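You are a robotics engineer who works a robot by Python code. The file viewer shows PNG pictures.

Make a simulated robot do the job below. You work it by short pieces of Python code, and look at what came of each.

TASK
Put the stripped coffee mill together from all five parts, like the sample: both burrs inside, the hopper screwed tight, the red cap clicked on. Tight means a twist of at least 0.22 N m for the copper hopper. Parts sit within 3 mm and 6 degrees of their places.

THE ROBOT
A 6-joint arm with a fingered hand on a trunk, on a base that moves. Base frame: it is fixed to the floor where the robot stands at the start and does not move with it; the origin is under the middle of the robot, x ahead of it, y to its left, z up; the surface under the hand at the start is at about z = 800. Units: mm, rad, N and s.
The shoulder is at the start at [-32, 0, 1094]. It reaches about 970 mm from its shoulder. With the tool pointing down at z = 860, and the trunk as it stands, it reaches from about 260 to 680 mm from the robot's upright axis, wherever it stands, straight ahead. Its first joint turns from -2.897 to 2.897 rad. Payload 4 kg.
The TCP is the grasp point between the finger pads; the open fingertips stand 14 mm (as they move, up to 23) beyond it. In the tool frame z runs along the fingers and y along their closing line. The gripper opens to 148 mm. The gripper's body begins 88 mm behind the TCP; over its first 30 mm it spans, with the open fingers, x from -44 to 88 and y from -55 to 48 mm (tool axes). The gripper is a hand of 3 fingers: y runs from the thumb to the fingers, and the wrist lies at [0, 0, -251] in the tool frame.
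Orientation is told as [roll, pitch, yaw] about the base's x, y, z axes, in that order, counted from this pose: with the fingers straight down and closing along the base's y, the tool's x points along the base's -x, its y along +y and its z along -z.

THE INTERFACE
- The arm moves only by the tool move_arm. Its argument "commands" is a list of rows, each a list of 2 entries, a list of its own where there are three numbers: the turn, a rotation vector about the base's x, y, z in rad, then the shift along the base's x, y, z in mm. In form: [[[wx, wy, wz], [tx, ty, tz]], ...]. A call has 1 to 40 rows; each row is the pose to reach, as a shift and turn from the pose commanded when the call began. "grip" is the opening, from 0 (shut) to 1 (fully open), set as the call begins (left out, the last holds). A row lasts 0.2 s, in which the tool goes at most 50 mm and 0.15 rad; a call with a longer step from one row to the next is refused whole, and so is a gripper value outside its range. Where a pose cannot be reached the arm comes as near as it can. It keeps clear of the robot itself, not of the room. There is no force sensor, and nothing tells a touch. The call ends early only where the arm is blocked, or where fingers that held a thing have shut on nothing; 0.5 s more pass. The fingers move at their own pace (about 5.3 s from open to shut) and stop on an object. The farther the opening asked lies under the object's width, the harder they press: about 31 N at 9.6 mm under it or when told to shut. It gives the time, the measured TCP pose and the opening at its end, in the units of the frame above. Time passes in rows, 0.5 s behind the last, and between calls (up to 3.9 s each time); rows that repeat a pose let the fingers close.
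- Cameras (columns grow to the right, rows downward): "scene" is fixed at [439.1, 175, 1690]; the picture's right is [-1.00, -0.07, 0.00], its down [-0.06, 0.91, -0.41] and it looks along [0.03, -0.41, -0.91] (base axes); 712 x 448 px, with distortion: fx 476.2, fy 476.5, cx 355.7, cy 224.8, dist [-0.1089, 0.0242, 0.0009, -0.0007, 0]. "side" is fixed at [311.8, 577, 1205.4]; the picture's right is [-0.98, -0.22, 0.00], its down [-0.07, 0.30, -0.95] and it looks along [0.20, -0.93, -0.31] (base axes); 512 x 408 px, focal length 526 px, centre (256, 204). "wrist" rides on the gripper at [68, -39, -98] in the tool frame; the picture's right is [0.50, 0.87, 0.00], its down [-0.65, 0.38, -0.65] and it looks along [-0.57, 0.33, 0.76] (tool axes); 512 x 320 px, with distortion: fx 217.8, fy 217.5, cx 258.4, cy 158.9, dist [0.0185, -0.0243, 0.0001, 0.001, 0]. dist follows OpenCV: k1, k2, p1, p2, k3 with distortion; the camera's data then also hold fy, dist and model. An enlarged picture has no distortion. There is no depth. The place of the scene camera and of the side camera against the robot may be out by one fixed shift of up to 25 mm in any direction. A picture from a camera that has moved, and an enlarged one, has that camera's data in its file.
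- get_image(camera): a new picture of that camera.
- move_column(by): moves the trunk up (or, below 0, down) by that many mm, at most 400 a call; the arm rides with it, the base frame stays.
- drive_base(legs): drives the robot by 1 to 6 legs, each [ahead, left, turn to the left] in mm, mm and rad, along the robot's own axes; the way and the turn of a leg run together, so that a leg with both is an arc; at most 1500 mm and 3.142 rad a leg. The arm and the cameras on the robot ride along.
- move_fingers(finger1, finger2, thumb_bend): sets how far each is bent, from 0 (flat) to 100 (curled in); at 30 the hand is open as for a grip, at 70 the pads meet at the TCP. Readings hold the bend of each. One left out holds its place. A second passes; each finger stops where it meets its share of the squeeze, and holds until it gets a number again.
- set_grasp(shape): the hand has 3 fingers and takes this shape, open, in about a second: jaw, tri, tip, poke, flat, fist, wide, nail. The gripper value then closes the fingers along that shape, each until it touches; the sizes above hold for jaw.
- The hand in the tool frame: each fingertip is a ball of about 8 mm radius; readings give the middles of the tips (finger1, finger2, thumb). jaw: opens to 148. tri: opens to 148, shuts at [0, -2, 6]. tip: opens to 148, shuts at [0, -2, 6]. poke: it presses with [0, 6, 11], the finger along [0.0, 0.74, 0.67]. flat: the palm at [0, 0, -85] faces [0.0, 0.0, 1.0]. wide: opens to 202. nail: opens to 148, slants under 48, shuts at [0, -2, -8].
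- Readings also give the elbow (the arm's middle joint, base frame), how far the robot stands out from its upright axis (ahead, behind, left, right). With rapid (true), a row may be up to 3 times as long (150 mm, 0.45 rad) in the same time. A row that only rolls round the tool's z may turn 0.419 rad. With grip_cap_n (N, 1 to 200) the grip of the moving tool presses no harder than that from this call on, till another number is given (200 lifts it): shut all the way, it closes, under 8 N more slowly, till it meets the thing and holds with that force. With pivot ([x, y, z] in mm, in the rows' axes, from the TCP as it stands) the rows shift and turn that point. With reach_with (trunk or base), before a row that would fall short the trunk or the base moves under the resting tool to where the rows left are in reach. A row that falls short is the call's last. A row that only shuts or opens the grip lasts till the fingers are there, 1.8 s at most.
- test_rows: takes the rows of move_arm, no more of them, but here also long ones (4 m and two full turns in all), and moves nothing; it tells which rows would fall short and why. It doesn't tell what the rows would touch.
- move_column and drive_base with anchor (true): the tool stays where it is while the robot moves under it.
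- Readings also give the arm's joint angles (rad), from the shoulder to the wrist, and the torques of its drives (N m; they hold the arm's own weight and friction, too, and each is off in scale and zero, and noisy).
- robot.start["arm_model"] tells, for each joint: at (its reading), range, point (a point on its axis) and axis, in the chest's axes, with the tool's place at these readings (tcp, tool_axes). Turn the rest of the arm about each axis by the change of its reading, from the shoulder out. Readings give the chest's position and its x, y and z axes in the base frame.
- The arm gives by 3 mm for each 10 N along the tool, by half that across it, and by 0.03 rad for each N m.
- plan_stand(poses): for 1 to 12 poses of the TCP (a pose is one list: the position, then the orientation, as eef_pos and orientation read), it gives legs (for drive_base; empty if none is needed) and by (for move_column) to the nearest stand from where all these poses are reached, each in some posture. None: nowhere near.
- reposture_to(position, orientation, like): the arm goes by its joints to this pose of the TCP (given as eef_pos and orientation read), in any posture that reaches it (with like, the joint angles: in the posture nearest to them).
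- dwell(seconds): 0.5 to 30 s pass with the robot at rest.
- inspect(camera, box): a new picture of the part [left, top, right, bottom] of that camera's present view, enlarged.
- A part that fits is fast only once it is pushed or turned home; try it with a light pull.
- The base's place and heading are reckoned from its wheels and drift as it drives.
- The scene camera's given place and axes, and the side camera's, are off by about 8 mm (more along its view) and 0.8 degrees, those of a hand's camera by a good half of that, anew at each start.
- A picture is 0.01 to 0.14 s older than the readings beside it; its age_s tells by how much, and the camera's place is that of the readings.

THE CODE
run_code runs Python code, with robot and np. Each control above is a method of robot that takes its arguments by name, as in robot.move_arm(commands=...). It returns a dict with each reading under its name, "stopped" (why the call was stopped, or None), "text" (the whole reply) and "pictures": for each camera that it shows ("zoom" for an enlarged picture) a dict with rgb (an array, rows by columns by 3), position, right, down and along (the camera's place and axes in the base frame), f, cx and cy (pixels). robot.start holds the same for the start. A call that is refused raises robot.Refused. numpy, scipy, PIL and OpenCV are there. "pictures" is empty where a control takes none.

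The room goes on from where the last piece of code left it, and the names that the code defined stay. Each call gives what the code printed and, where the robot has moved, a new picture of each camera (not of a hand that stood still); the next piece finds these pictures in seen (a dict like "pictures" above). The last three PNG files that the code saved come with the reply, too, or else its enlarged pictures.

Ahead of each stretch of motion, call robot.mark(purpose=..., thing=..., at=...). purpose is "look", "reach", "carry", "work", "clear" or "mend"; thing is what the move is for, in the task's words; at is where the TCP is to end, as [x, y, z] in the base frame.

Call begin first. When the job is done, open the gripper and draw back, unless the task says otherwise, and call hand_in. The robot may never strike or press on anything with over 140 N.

Request:
begin()

```text
The code runs in /workdir/runs/start0.
clock: 0.0
eef_pos: [300.3, -257.6, 1179.8]
orientation: [0.0, 0.0, -0.001]
width: 147.7
shape: jaw
bend: [30.0, 30.0, 30.0]
fingertips: [[70.5, 40.9, 5.8], [-71.3, 41.0, 6.1], [0.7, -82.0, 5.5]]
joint angles: [0.752, -0.024, 0.0, 1.674, 0.11, 1.375, -2.339]
joint torques: [1.16, -11.57, 0.6, -7.32, -0.06, -0.04, 0.09]
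elbow: [46.7, -19.5, 1458.6]
trunk travel left (down, up): [-246.0, 71.0]
robot x, y, heading: [-0.8, 1.5, -0.002]
stands out: [383.0, 295.0, 358.0, 348.0]
chest position: [-61.3, 0.4, 1098.7]
chest axes: [[0.9876, 0.0, -0.1571], [0.0, 1.0, 0.0], [0.1571, 0.0, 0.9876]]
at 0 s; pictures: scene, wrist, side
```

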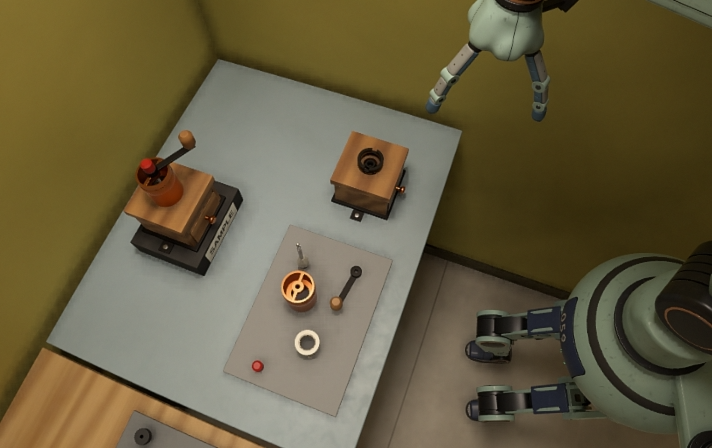

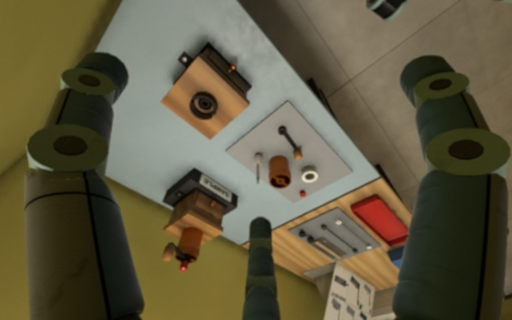

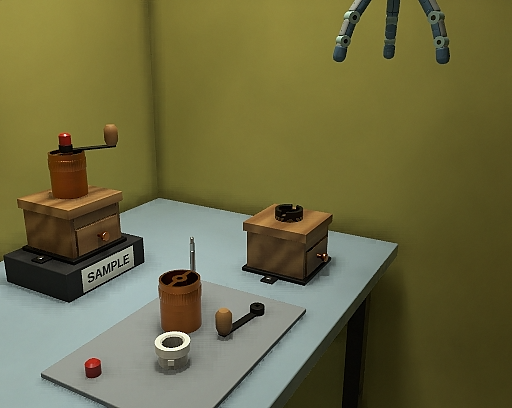

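```python
from PIL import Image
import cv2, json
print(robot.start.keys())
print(robot.start['arm_model'])
for k,v in robot.start['pictures'].items(): print(k,{a:b for a,b in v.items() if a!='rgb'})
Z={}
def zoom(cam,box,name):
    r=robot.inspect(camera=cam,box=box)
    p=r['pictures']['zoom']; Z[name]=p
    Image.fromarray(p['rgb']).save(name+'.png')
    print(name,p['rgb'].shape,{a:b for a,b in p.items() if a!='rgb'})
    return p
zoom('scene',[240,225,400,385],'s_mat')
zoom('side',[120,220,290,390],'d_mat')
zoom('side',[20,110,150,240],'d_sample')
```

```text
dict_keys(['stopped', 'text', 'clock', 'eef_pos', 'orientation', 'width', 'shape', 'bend', 'fingertips', 'joint angles', 'joint torques', 'elbow', 'trunk travel left (down, up)', 'robot x, y, heading', 'stands out', 'chest position', 'chest axes', 'pictures', 'arm_model'])
{'at': [0.75294, -0.02374, 0.0, 1.67429, 0.11013, 1.37602, -2.33892], 'range': [[-2.86234, 2.86234], [-1.46608, 2.05949], [0.0, 0.0], [0.03491, 2.56563], [-2.86234, 2.86234], [-2.00713, 2.00713], [-3.00197, 3.00197]], 'point': [[30.0, 0.0, -167.5], [30.0, 0.0, 0.0], [28.1, 1.8, 112.3], [51.2, -19.9, 375.2], [133.9, -97.3, 404.3], [304.8, -257.5, 385.6], [315.9, -257.5, 316.4]], 'axis': [[0.0, 0.0, -1.0], [0.6837, 0.7297, 0.0], [0.0, 0.0, 0.0], [0.6837, 0.7297, 0.0], [0.7274, -0.6816, -0.0797], [0.686, 0.7193, 0.1096], [0.1578, -0.0001, -0.9875]], 'slides': [False, False, False, False, False, False, False], 'tcp': [344.4, -257.5, 138.0], 'tool_axes': [[-0.9875, -0.0001, -0.1578], [-0.0001, 1.0, -0.0001], [0.1578, -0.0001, -0.9875]]}
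scene {'position': array([ 439.1,  175. , 1690. ]), 'right': array([-0.9975, -0.0704,  0.    ]), 'down': array([-0.0642,  0.9104, -0.4086]), 'along': array([ 0.0288, -0.4076, -0.9127]), 'f': 476.2, 'cx': 355.7, 'cy': 224.8, 'fy': 476.5, 'dist': array([-0.1089,  0.0242,  0.0009, -0.0007,  0.    ]), 'model': 'radial', 'age_s': 0.08}
wrist {'position': array([ 232.3, -296.5, 1277.4]), 'right': array([-0.4995,  0.8664, -0.0017]), 'down': array([0.6544, 0.3785, 0.6545]), 'along': array([ 0.5677,  0.3258, -0.756 ]), 'f': 217.8, 'cx': 258.4, 'cy': 158.9, 'fy': 217.5, 'dist': array([ 0.0185, -0.0243,  0.0001,  0.001 ,  0.    ]), 'model': 'radial', 'age_s': 0.045}
side {'position': array([ 311.8,  577. , 1205.4]), 'right': array([-0.9766, -0.2152,  0.    ]), 'down': array([-0.0662,  0.3002, -0.9516]), 'along': array([ 0.2048, -0.9293, -0.3075]), 'f': 526.4, 'cx': 256.0, 'cy': 204.0, 'age_s': 0.083}
s_mat (449, 712, 3) {'position': array([ 439.1,  175. , 1690. ]), 'right': array([-0.9975, -0.0704,  0.    ]), 'down': array([-0.0642,  0.9104, -0.4086]), 'along': array([ 0.0288, -0.4076, -0.9127]), 'f': 1313.8, 'cx': 456.4, 'cy': -0.6, 'age_s': 0.08}
d_mat (408, 512, 3) {'position': array([ 311.8,  577. , 1205.4]), 'right': array([-0.9766, -0.2152,  0.    ]), 'down': array([-0.0662,  0.3002, -0.9516]), 'along': array([ 0.2048, -0.9293, -0.3075]), 'f': 1263.3, 'cx': 378.4, 'cy': -38.4, 'age_s': 0.083}
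d_sample (408, 512, 3) {'position': array([ 311.8,  577. , 1205.4]), 'right': array([-0.9766, -0.2152,  0.    ]), 'down': array([-0.0662,  0.3002, -0.9516]), 'along': array([ 0.2048, -0.9293, -0.3075]), 'f': 1652.1, 'cx': 792.7, 'cy': 295.0, 'age_s': 0.083}
at 0 s; pictures: s_mat.png, d_mat.png, d_sample.png
```

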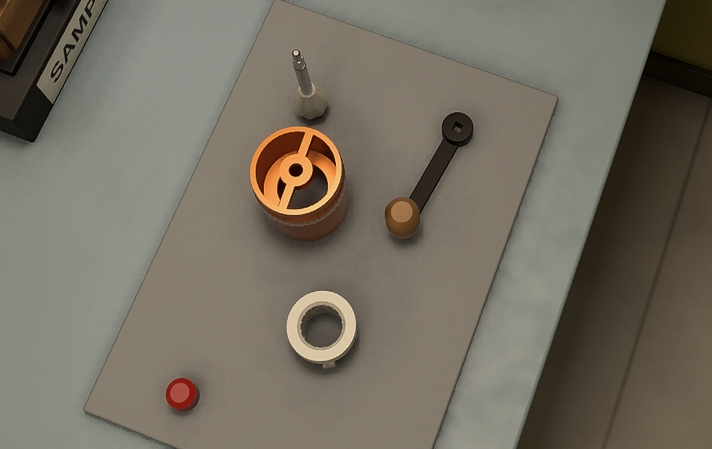

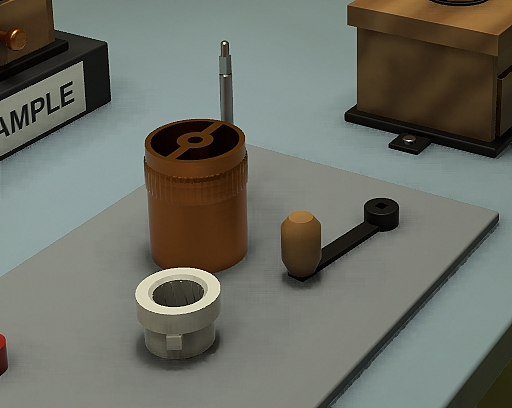

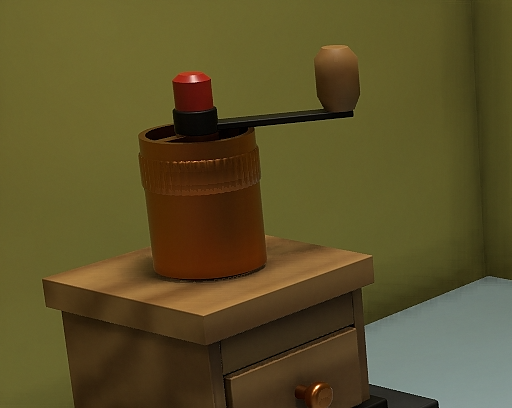

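```python
zoom('scene',[335,135,405,185],'s_body')
zoom('side',[255,185,325,240],'d_body')
zoom('scene',[270,235,340,285],'s_cone')
```

```text
s_body (449, 712, 3) {'position': array([ 439.1,  175. , 1690. ]), 'right': array([-0.9975, -0.0704,  0.    ]), 'down': array([-0.0642,  0.9104, -0.4086]), 'along': array([ 0.0288, -0.4076, -0.9127]), 'f': 4233.6, 'cx': 227.9, 'cy': 802.7, 'age_s': 0.08}
d_body (408, 512, 3) {'position': array([ 311.8,  577. , 1205.4]), 'right': array([-0.9766, -0.2152,  0.    ]), 'down': array([-0.0662,  0.3002, -0.9516]), 'along': array([ 0.2048, -0.9293, -0.3075]), 'f': 3850.2, 'cx': 7.3, 'cy': 141.8, 'age_s': 0.083}
s_cone (449, 712, 3) {'position': array([ 439.1,  175. , 1690. ]), 'right': array([-0.9975, -0.0704,  0.    ]), 'down': array([-0.0642,  0.9104, -0.4086]), 'along': array([ 0.0288, -0.4076, -0.9127]), 'f': 4255.8, 'cx': 810.8, 'cy': -91.2, 'age_s': 0.08}
at 0 s; pictures: s_body.png, d_body.png, s_cone.png
```

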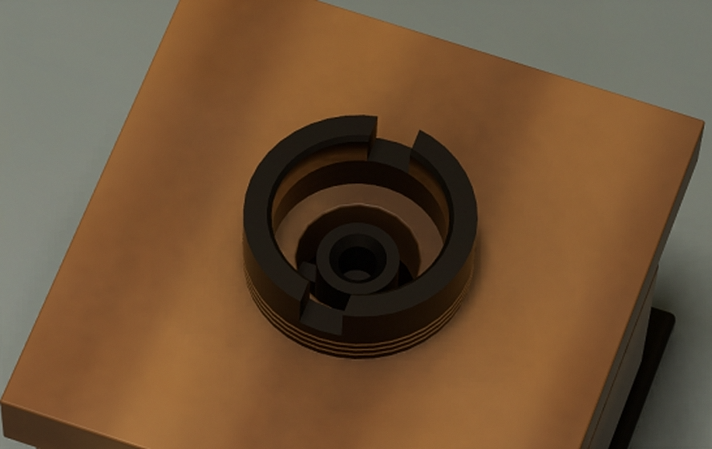

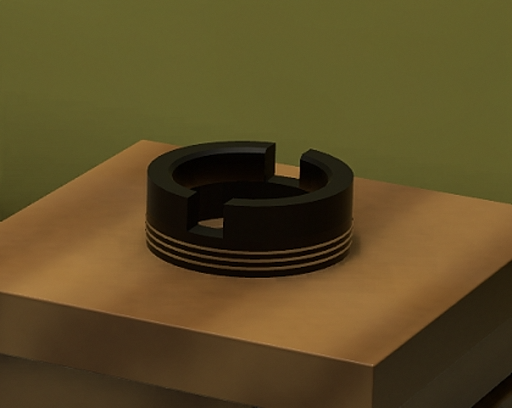

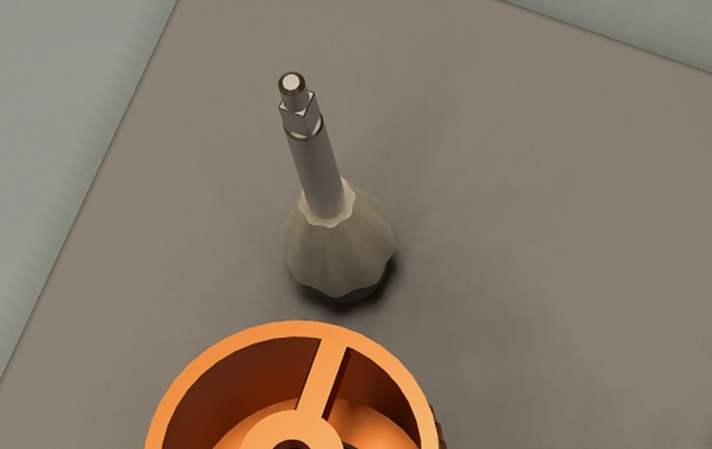

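```python
zoom('wrist',[165,65,245,140],'w_body')
zoom('wrist',[245,120,335,205],'w_mat')
zoom('scene',[110,120,220,215],'s_sample')
```

```text
w_body (320, 512, 3) {'position': array([ 232.3, -296.5, 1277.4]), 'right': array([-0.4995,  0.8664, -0.0017]), 'down': array([0.6544, 0.3785, 0.6545]), 'along': array([ 0.5677,  0.3258, -0.756 ]), 'f': 930.1, 'cx': 483.6, 'cy': 400.5, 'age_s': 0.045}
w_mat (320, 512, 3) {'position': array([ 232.3, -296.5, 1277.4]), 'right': array([-0.4995,  0.8664, -0.0017]), 'down': array([0.6544, 0.3785, 0.6545]), 'along': array([ 0.5677,  0.3258, -0.756 ]), 'f': 819.4, 'cx': 137.3, 'cy': 146.3, 'age_s': 0.045}
s_sample (449, 712, 3) {'position': array([ 439.1,  175. , 1690. ]), 'right': array([-0.9975, -0.0704,  0.    ]), 'down': array([-0.0642,  0.9104, -0.4086]), 'along': array([ 0.0288, -0.4076, -0.9127]), 'f': 2167.7, 'cx': 1245.7, 'cy': 494.1, 'age_s': 0.08}
at 0 s; pictures: w_body.png, w_mat.png, s_sample.png
```

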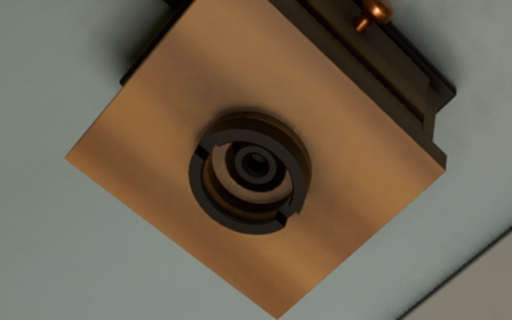

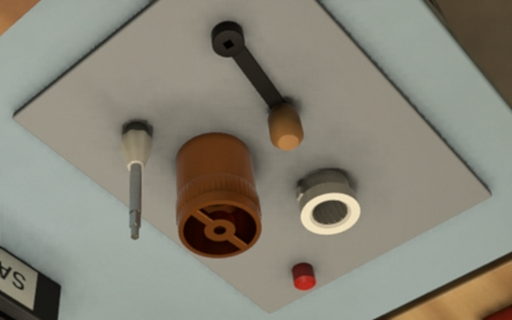

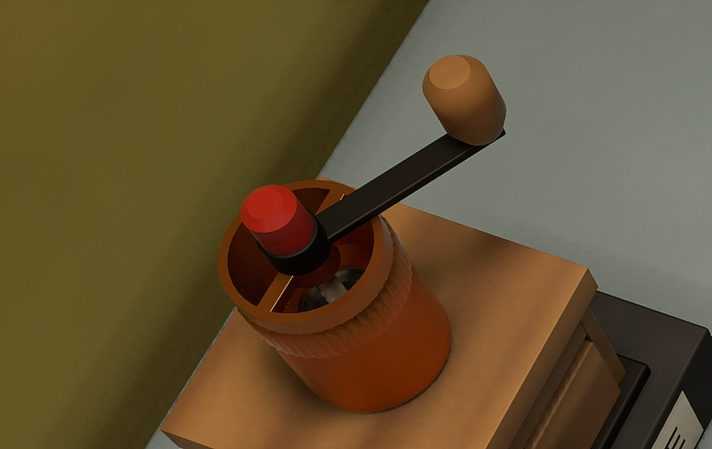

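```python
zoom('wrist',[235,143,283,188],'w_cone')
zoom('side',[140,320,208,375],'d_ring')
zoom('scene',[280,320,340,365],'s_ring')
```

```text
w_cone (320, 512, 3) {'position': array([ 232.3, -296.5, 1277.4]), 'right': array([-0.4995,  0.8664, -0.0017]), 'down': array([0.6544, 0.3785, 0.6545]), 'along': array([ 0.5677,  0.3258, -0.756 ]), 'f': 1547.0, 'cx': 251.7, 'cy': 112.8, 'age_s': 0.045}
d_ring (408, 512, 3) {'position': array([ 311.8,  577. , 1205.4]), 'right': array([-0.9766, -0.2152,  0.    ]), 'down': array([-0.0662,  0.3002, -0.9516]), 'along': array([ 0.2048, -0.9293, -0.3075]), 'f': 3904.9, 'cx': 864.3, 'cy': -860.5, 'age_s': 0.083}
s_ring (449, 712, 3) {'position': array([ 439.1,  175. , 1690. ]), 'right': array([-0.9975, -0.0704,  0.    ]), 'down': array([-0.0642,  0.9104, -0.4086]), 'along': array([ 0.0288, -0.4076, -0.9127]), 'f': 4628.0, 'cx': 804.0, 'cy': -928.0, 'age_s': 0.08}
at 0 s; pictures: w_cone.png, d_ring.png, s_ring.png
```

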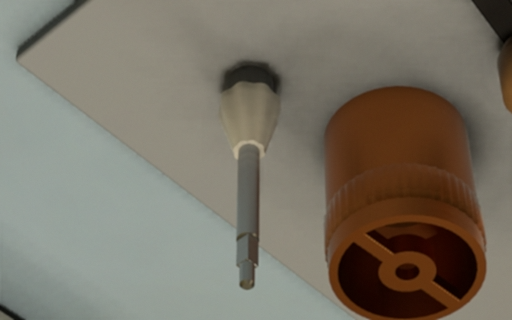

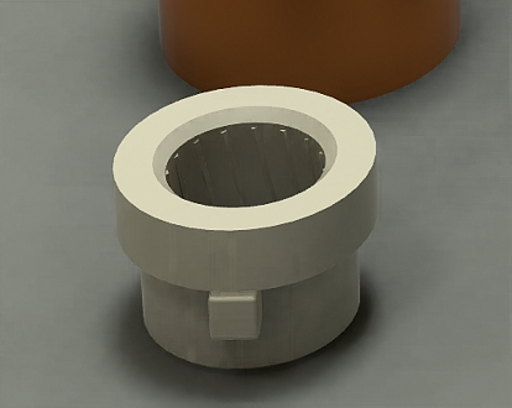

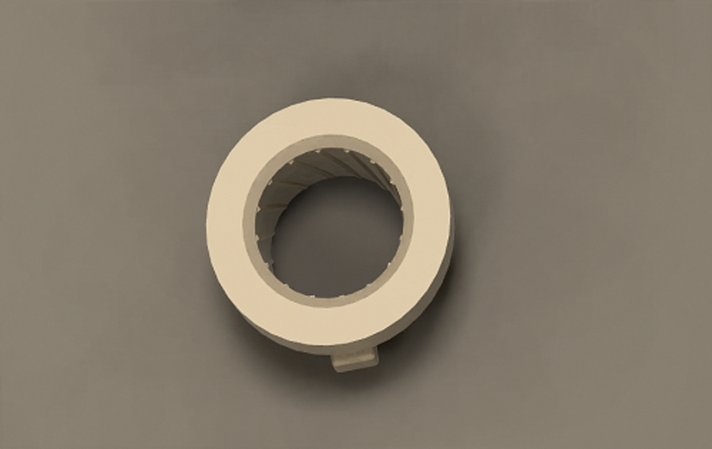

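```python
zoom('wrist',[280,180,420,320],'w_sheet')
zoom('side',[320,0,460,80],'d_hand')
zoom('scene',[410,0,570,130],'s_hand')
```

```text
w_sheet (320, 512, 3) {'position': array([ 232.3, -296.5, 1277.4]), 'right': array([-0.4995,  0.8664, -0.0017]), 'down': array([0.6544, 0.3785, 0.6545]), 'along': array([ 0.5677,  0.3258, -0.756 ]), 'f': 492.3, 'cx': 48.0, 'cy': -47.6, 'age_s': 0.045}
d_hand (408, 512, 3) {'position': array([ 311.8,  577. , 1205.4]), 'right': array([-0.9766, -0.2152,  0.    ]), 'down': array([-0.0662,  0.3002, -0.9516]), 'along': array([ 0.2048, -0.9293, -0.3075]), 'f': 1925.1, 'cx': -234.1, 'cy': 746.1, 'age_s': 0.083}
s_hand (449, 712, 3) {'position': array([ 439.1,  175. , 1690. ]), 'right': array([-0.9975, -0.0704,  0.    ]), 'down': array([-0.0642,  0.9104, -0.4086]), 'along': array([ 0.0288, -0.4076, -0.9127]), 'f': 1520.5, 'cx': -90.7, 'cy': 753.5, 'age_s': 0.08}
at 0 s; pictures: w_sheet.png, d_hand.png, s_hand.png
```

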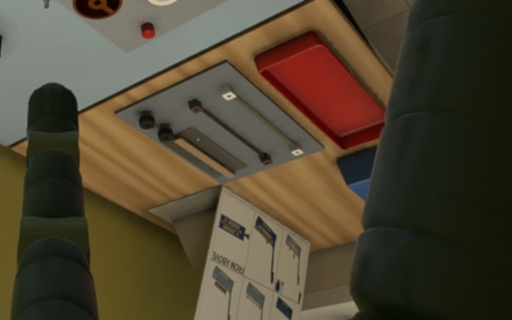

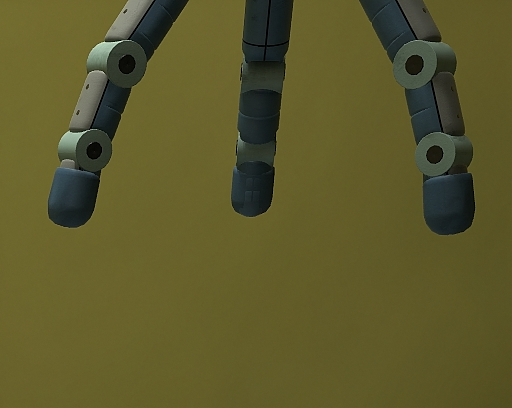

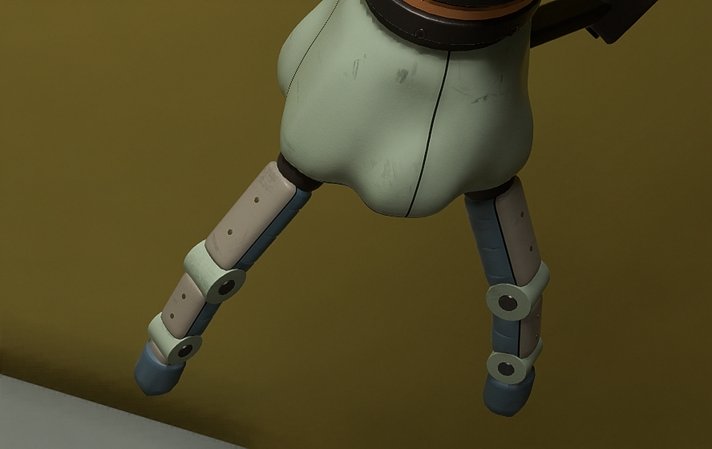

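```python
from scipy.spatial.transform import Rotation as Rot
from scipy.optimize import least_squares
from scipy import ndimage as ndi
import time
def camR(p): 
    M=np.array([p['right'],p['down'],p['along']],float)
    U,_,Vt=np.linalg.svd(M); return U@Vt
SIZE={'scene':(712,448),'side':(512,408),'wrist':(512,320)}
def mosaic(cam,box,k=6):
    W,H=SIZE[cam]; f0=robot.start['pictures'][cam]['f']; F=f0*k
    tw,th=W/k,H/k
    nx=max(1,int(np.ceil((box[2]-box[0]-tw)/(tw*0.85)))+1); ny=max(1,int(np.ceil((box[3]-box[1]-th)/(th*0.85)))+1)
    xs=np.linspace(box[0],box[2]-tw,nx) if nx>1 else [(box[0]+box[2]-tw)/2]
    ys=np.linspace(box[1],box[3]-th,ny) if ny>1 else [(box[1]+box[3]-th)/2]
    T=[]
    for y in ys:
        for x in xs:
            x=min(max(x,0),W-tw); y=min(max(y,0),H-th)
            r=robot.inspect(camera=cam,box=[int(round(x)),int(round(y)),int(round(x+tw)),int(round(y+th))])
            T.append(r['pictures']['zoom'])
    x0=min((0-t['cx'])/t['f'] for t in T); x1=max((t['rgb'].shape[1]-t['cx'])/t['f'] for t in T)
    y0=min((0-t['cy'])/t['f'] for t in T); y1=max((t['rgb'].shape[0]-t['cy'])/t['f'] for t in T)
    w,h=int((x1-x0)*F),int((y1-y0)*F); cx,cy=-x0*F,-y0*F
    acc=np.zeros((h,w,3),np.float32); wt=np.zeros((h,w),np.float32)
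    for t in T:
        s=F/t['f']; A=np.array([[s,0,cx-s*t['cx']+0.5*s-0.5],[0,s,cy-s*t['cy']+0.5*s-0.5]])
        hh,ww=t['rgb'].shape[:2]
        m=np.outer(np.minimum(np.arange(hh),np.arange(hh)[::-1]),np.minimum(np.arange(ww),np.arange(ww)[::-1])).astype(np.float32)**2
        mw=cv2.warpAffine(m,A,(w,h))
        acc+=cv2.warpAffine(t['rgb'].astype(np.float32),A,(w,h),flags=cv2.INTER_CUBIC,borderMode=cv2.BORDER_REPLICATE)*mw[...,None]; wt+=mw
    out=dict(T[0]); out.update(rgb=np.clip(acc/np.maximum(wt,1e-6)[...,None],0,255).astype(np.uint8),f=F,cx=cx,cy=cy,cam=cam)
    out['read']={a:b for a,b in r.items() if a not in('pictures','text')}
    return out
t=time.time()
M={}
M['s0']=mosaic('scene',[100,0,570,430]); print(time.time()-t)
M['d0']=mosaic('side',[0,0,470,408]); print(time.time()-t)
M['w0']=mosaic('wrist',[60,30,480,290]); print(time.time()-t)
for k in M:
    print(k,M[k]['rgb'].shape,M[k]['cx'],M[k]['cy'])
    Image.fromarray(M[k]['rgb']).resize((M[k]['rgb'].shape[1]//2,M[k]['rgb'].shape[0]//2)).save(k+'.png')
print(M['w0']['read'])
```

```text
35.06391477584839
72.43877482414246
95.32096433639526
s0 (2719, 2998, 3) 1633.3349451248605 1427.0093844440908
d0 (2448, 2821, 3) 1536.0486337586674 1224.0387550264381
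w0 (1598, 2569, 3) 1211.1120686913662 792.3626843896906
{'stopped': None, '5.66 times; it has an f, cx and cy of its own': ''}
at 0 s; pictures: s0.png, d0.png, w0.png
```

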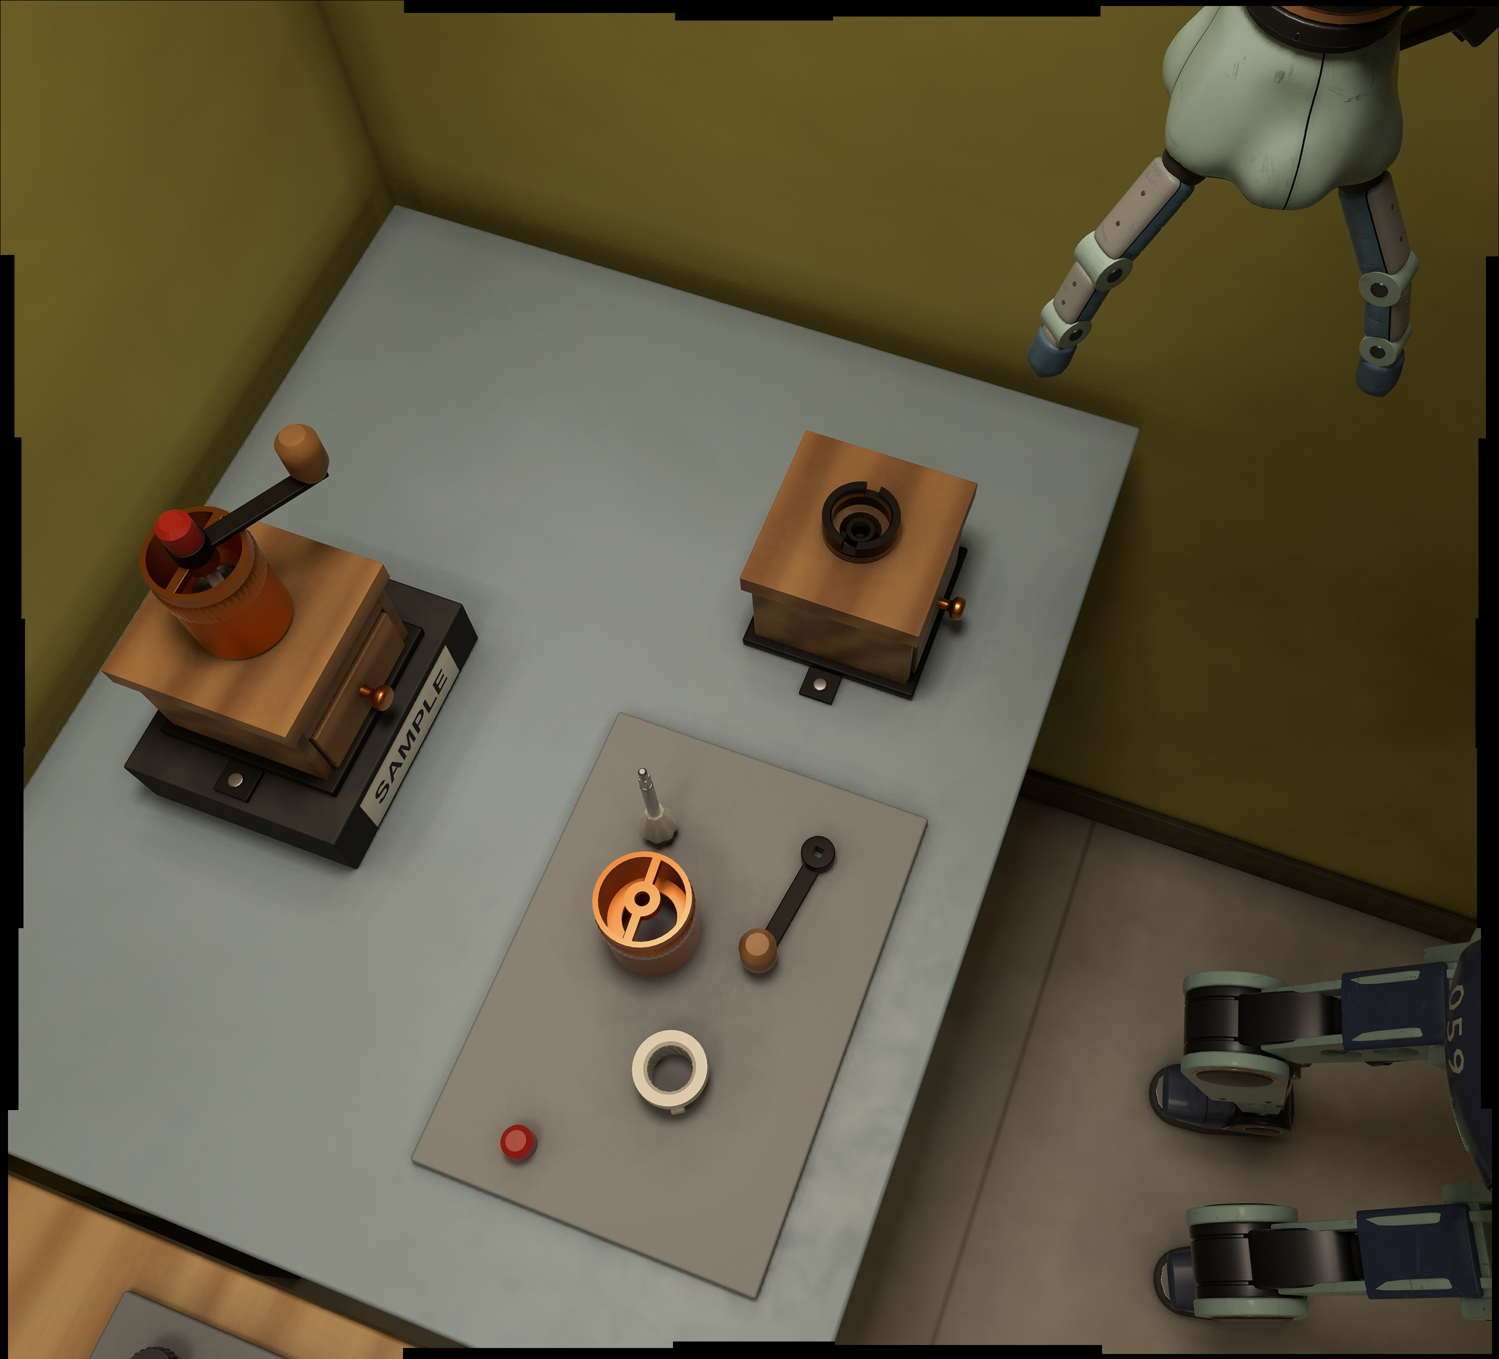

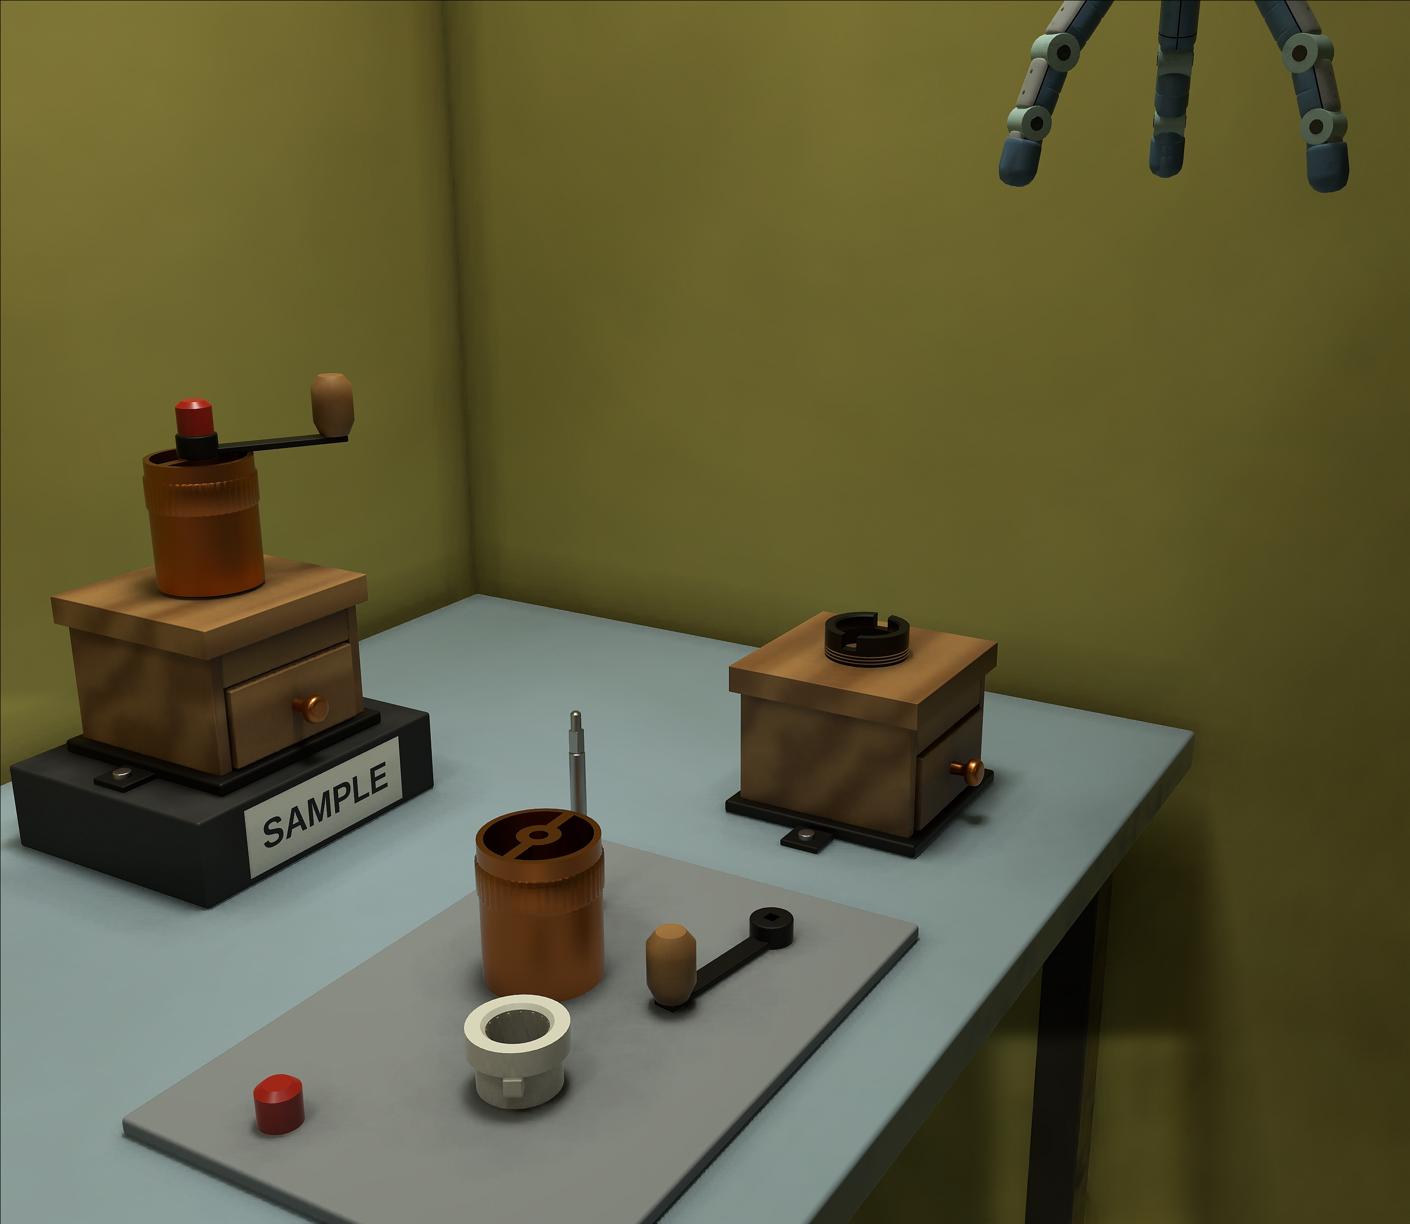

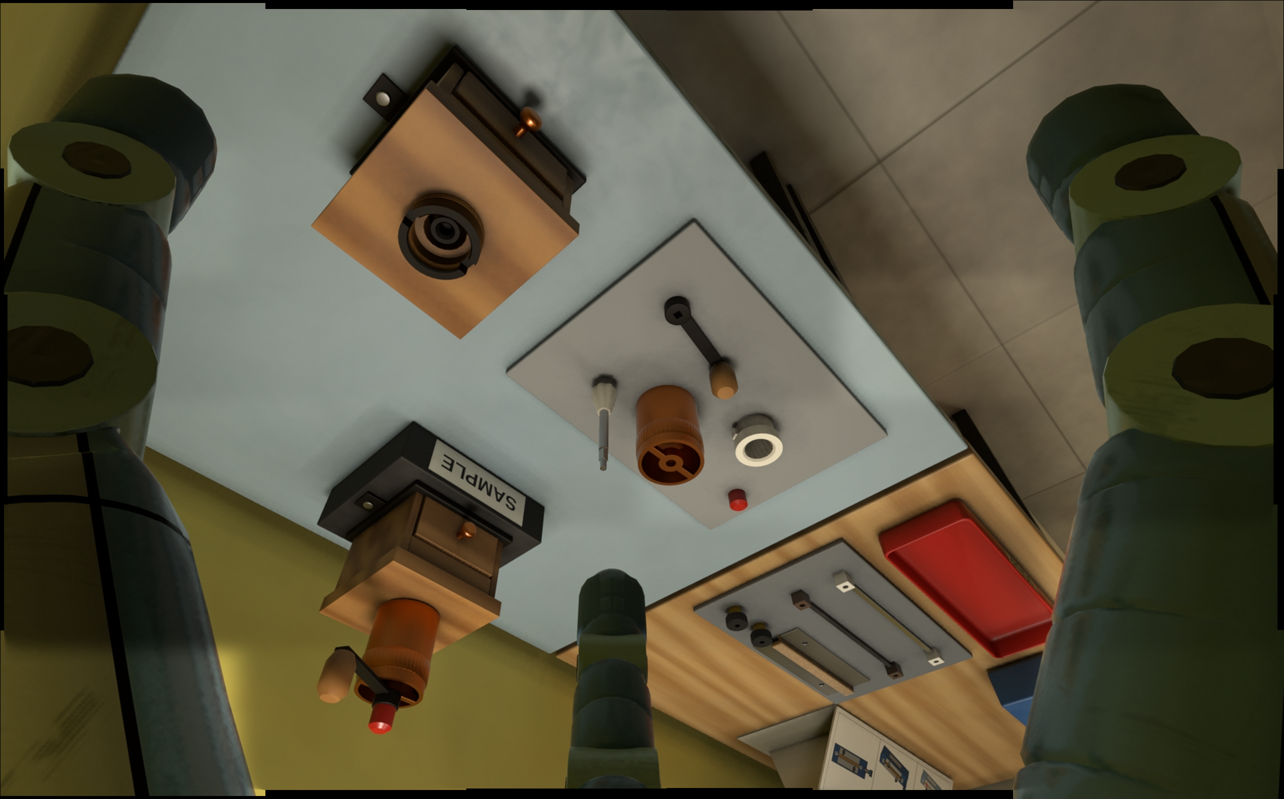

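```python
obs={'s0':dict(B1=(806,431),B2=(977,484),B3=(919,636),B4=(741,579),M1=(619,712),M2=(927,819),M3=(756,1296),M4=(412,1159),T1=(396,205),T2=(1139,429),tip=(642,772),hop=(642,899),ring=(669.5,1068),cap=(515.5,1140.5),knob=(757,943.5),hub=(818,852),S2=(383,566),S3=(286,737),S4=(103,670),scap=(172,523),sknob=(292,435),f2=(1049,358),f1=(1378,377)),
'd0':dict(B1=(824,612),B2=(997,642),B3=(918,704),B4=(729,667),M2=(918,927),M4=(123,1121),T1=(478,594),T2=(1194,732),tip=(575.5,711),hop=(539,834),ring=(517.5,1022),cap=(278,1082),knob=(671,931),hub=(771.5,917),S2=(366,574),S3=(205,632),S4=(51,598),scap=(194,402),sknob=(331,375),f2=(1018,169),f1=(1328,175),th=(1166,163)),
'w0':dict(B1=(312,225),B2=(427,90),B3=(578,234),B4=(461,338),M1=(506,372),M2=(694,220),M3=(887,434),M4=(711,529),tip=(603,468),hop=(671,463),ring=(759,449),cap=(738.5,504),knob=(725,393),hub=(677.5,313.5),S2=(399,561),S3=(500,615),scap=(379.5,728))}
R0=np.diag([-1.,1,-1])
def toolR(o): return Rot.from_euler('xyz',o).as_matrix()@R0
CAL={'scene':np.zeros(6),'side':np.zeros(6),'wrist':np.zeros(6)}
def pose(p,cal=None):
    c=(cal or CAL)[p['cam']]; R=camR(p)
    return Rot.from_rotvec(c[:3]).as_matrix()@R, np.array(p['position'])+R.T@c[3:]
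def proj(p,X,cal=None):
    R,C=pose(p,cal); q=(np.asarray(X,float)-C)@R.T
    return np.stack([p['f']*q[...,0]/q[...,2]+p['cx'],p['f']*q[...,1]/q[...,2]+p['cy']],-1)
def ray(p,uv,cal=None):
    R,C=pose(p,cal); d=R.T@np.array([(uv[0]-p['cx'])/p['f'],(uv[1]-p['cy'])/p['f'],1]); return C,d/np.linalg.norm(d)
def tri(lst):
    A=np.zeros((3,3));b=np.zeros(3)
    for p,uv in lst:
        C,d=ray(p,uv); P=np.eye(3)-np.outer(d,d); A+=P;b+=P@C
    return np.linalg.solve(A,b)
def onz(p,uv,z):
    C,d=ray(p,uv); return C+d*(z-C[2])/d[2]
st=robot.start
tips=np.array(st['eef_pos'])+np.array(st['fingertips'])@toolR(st['orientation']).T
known=dict(f1=tips[0],f2=tips[1],th=tips[2])
names=sorted({n for o in obs.values() for n in o if n not in known})
X0=np.array([tri([(M[k],2*np.array(o[n])) for k,o in obs.items() if n in o]) for n in names])
cams=['scene','side','wrist']
def res(x):
    cal={c:x[6*i:6*i+6] for i,c in enumerate(cams)}; sh=x[18:21]; X=dict(zip(names,x[21:].reshape(-1,3)));r=[]
    for k,o in obs.items():
        for n,uv in o.items():
            r+=list((proj(M[k],known[n] if n in known else X[n],cal)-2*np.array(uv))/(6 if n in known else 1.5))
    for c,k in zip(cams,['s0','d0','w0']):
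        if c=='wrist': r+=list(cal[c][:3]/0.005)+list(cal[c][3:]/3)
        else: r+=list(cal[c][:3]/0.009)+list((cal[c][3:]-camR(M[k])@sh)/np.array([5,5,9]))
    r+=list(sh/12)
    for g in (['B1','B2','B3','B4'],['M1','M2','M3','M4'],['T1','T2'],['S2','S3','S4']):
        z=np.array([X[n][2] for n in g]); r+=list((z-z.mean())/0.2)
    return np.array(r)
s=least_squares(res,np.r_[np.zeros(21),X0.ravel()],x_scale='jac')
np.set_printoptions(precision=3,suppress=True,linewidth=150)
print(s.cost,len(s.fun)); print(s.x[:18].reshape(3,6),s.x[18:21])
for i,c in enumerate(cams): CAL[c]=s.x[6*i:6*i+6].copy()
PT=dict(zip(names,s.x[21:].reshape(-1,3)))
cov=np.linalg.inv(s.jac.T@s.jac); sd=np.sqrt(np.diag(cov))[21:].reshape(-1,3)
for n,e in zip(names,sd): print(n,PT[n].round(1),e.round(1))
for k,o in obs.items():
    print(k,{n:tuple((proj(M[k],known[n] if n in known else PT[n])-2*np.array(uv)).round(1)) for n,uv in o.items() if n in known})
```

```text
29.000575941022195 158
[[ 0.009 -0.003 -0.005 -9.88   8.051  2.04 ]
 [ 0.003 -0.002  0.005 -8.467 -0.828 -2.011]
 [-0.005  0.004  0.006 -1.856 -0.606  2.846]] [ 7.815  5.9   -0.447]
B1 [ 490.2 -367.   893.4] [1.8 2.3 2.3]
B2 [ 377.  -332.3  893.5] [1.1 2.  2.3]
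B3 [ 410.6 -219.5  893.5] [1.2 1.7 2.3]
B4 [ 524.3 -252.9  893.5] [1.9 1.9 2.3]
M1 [ 604.8 -193.3  807.8] [2.5 2.1 2.9]
M2 [ 396.2 -130.7  807.8] [1.3 1.8 2.9]
M3 [484.1 162.4 807.9] [2.2 3.1 2.9]
M4 [692.6 101.  807.9] [3.3 3.  2.9]
S2 [ 731.  -218.8  944.5] [3.3 2.3 2. ]
S3 [ 765.7 -107.5  944.2] [3.5 2.4 2. ]
S4 [ 879.3 -141.5  944.2] [4.4 2.7 2. ]
T1 [ 837.3 -625.5  800.7] [4.8 5.4 3.2]
T2 [ 249.4 -448.4  800.6] [1.3 3.1 3.2]
cap [628.8  88.  827.3] [2.8 2.8 2.8]
hop [564.3 -44.6 882. ] [2.2 2.1 2.4]
hub [465.5 -99.6 821.3] [1.6 1.9 2.8]
knob [497.6 -31.2 847.4] [1.9 2.1 2.6]
ring [542.8  43.5 839.9] [2.2 2.5 2.7]
scap [ 805.4 -181.8 1048. ] [3.8 2.4 1.5]
sknob [ 750.7 -233.7 1056.4] [3.4 2.3 1.5]
tip [ 567.8 -110.1  917.2] [2.2 1.9 2.2]
s0 {'f2': (np.float64(1.4), np.float64(2.2)), 'f1': (np.float64(-3.7), np.float64(-2.1))}
d0 {'f2': (np.float64(0.6), np.float64(3.4)), 'f1': (np.float64(-2.4), np.float64(-0.7)), 'th': (np.float64(2.4), np.float64(-1.9))}
w0 {}
at 0 s; pictures: none, as the robot has not moved
```

```python
def circ(c,r,n=72,a0=0,a1=2*np.pi):
    a=np.linspace(a0,a1,n+1); return np.c_[c[0]+r*np.cos(a),c[1]+r*np.sin(a),np.full(n+1,c[2])]
def crop(p,X,half,out=700,gam=0.7,ov=(),pts=()):
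    R,C=pose(p); d=(R@(np.array(X)-C))[2]; h=half*p['f']/d; c=proj(p,X); s=out/(2*h)
    A=np.array([[s,0,out/2-s*(c[0]-0.5)-0.5],[0,s,out/2-s*(c[1]-0.5)-0.5]])
    im=cv2.warpAffine(p['rgb'],A,(out,out),flags=cv2.INTER_CUBIC)
    im=(255*(im/255.)**gam).astype(np.uint8)
    for L in ov:
        q=(proj(p,L)-c)*s+out/2-0.5
        cv2.polylines(im,[np.round(q*16).astype(np.int32)],False,(0,255,0),1,cv2.LINE_AA,4)
    for P in pts:
        q=(proj(p,P)-c)*s+out/2-0.5
        cv2.drawMarker(im,tuple(int(round(v)) for v in q),(0,255,255),cv2.MARKER_CROSS,12,1)
    return im
def samp(p,P):
    q=proj(p,P)-0.5
    return cv2.remap(p['rgb'],q[...,0].astype(np.float32),q[...,1].astype(np.float32),cv2.INTER_CUBIC)
def elev(p,xy,z0,z1,half,s=10,gam=0.6,grid=5):
    # picture laid on the upright plane through xy that faces the camera
    R,C=pose(p); d=np.array([xy[0]-C[0],xy[1]-C[1],0]); d/=np.linalg.norm(d); rt=np.array([d[1],-d[0],0])
    u=(np.arange(int(2*half*s))+.5)/s-half; z=z1-(np.arange(int((z1-z0)*s))+.5)/s
    P=np.array([xy[0],xy[1],0])+u[None,:,None]*rt+z[:,None,None]*np.array([0,0,1.])
    im=(255*(samp(p,P)/255.)**gam).astype(np.uint8); o=im.copy()
    for zz in np.arange(np.ceil(z0/grid)*grid,z1,grid):
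        y=int((z1-zz)*s); cv2.line(o,(0,y),(o.shape[1],y),(0,255,255),1); cv2.putText(im,str(int(zz)),(0,y),0,0.4,(255,255,0),1)
    for uu in np.arange(-np.floor(half/grid)*grid,half,grid):
        x=int((uu+half)*s); cv2.line(o,(x,0),(x,o.shape[0]),(0,255,255) if uu else (255,0,0),1); cv2.putText(im,str(int(uu)),(x,10),0,0.35,(255,255,0),1)
    return cv2.addWeighted(im,0.75,o,0.25,0)
def top(p,c,half,s=10,gam=0.6,grid=5,ov=()):
    # picture laid on the level plane z=c[2]; x to the right, y up
    u=(np.arange(int(2*half*s))+.5)/s-half
    P=np.array(c,float)+u[None,:,None]*np.array([1.,0,0])-u[:,None,None]*np.array([0,1.,0])
    im=(255*(samp(p,P)/255.)**gam).astype(np.uint8); o=im.copy()
    for uu in np.arange(-np.floor(half/grid)*grid,half,grid):
        x=int((uu+half)*s); col=(0,255,255) if uu else (255,0,0)
        cv2.line(o,(x,0),(x,o.shape[0]),col,1); cv2.line(o,(0,x),(o.shape[1],x),col,1)
        cv2.putText(im,str(int(uu)),(x,10),0,0.35,(255,255,0),1); cv2.putText(im,str(int(-uu)),(0,x),0,0.35,(255,255,0),1)
    im=cv2.addWeighted(im,0.75,o,0.25,0)
    for L in ov:
        L=np.asarray(L); q=np.c_[(L[:,0]-c[0]+half)*s-.5,(c[1]-L[:,1]+half)*s-.5]
        cv2.polylines(im,[np.round(q*16).astype(np.int32)],False,(0,255,0),1,cv2.LINE_AA,4)
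    return im
def save(name,ims):
    h=max(i.shape[0] for i in ims)
    Image.fromarray(np.hstack([np.pad(i,((0,h-i.shape[0]),(0,4),(0,0))) for i in ims])).save(name+'.png')
BC=np.mean([PT[n] for n in ['B1','B2','B3','B4']],0); print(BC)
save('a',[elev(M[k],PT['tip'],795,925,22,8) for k in ['s0','d0','w0']])
save('b',[top(M[k],[BC[0],BC[1],909],32,8,0.45) for k in ['s0','d0','w0']])
SC=(PT['S2']+PT['S4'])/2; print(SC)
save('c',[elev(M['d0'],SC,925,1065,45,7),elev(M['d0'],PT['hop'],785,905,40,7),elev(M['d0'],PT['ring'],785,865,30,7)])
```

```text
[ 450.525 -292.919  893.486]
[ 805.171 -180.17   944.328]
at 0 s; pictures: a.png, b.png, c.png
```

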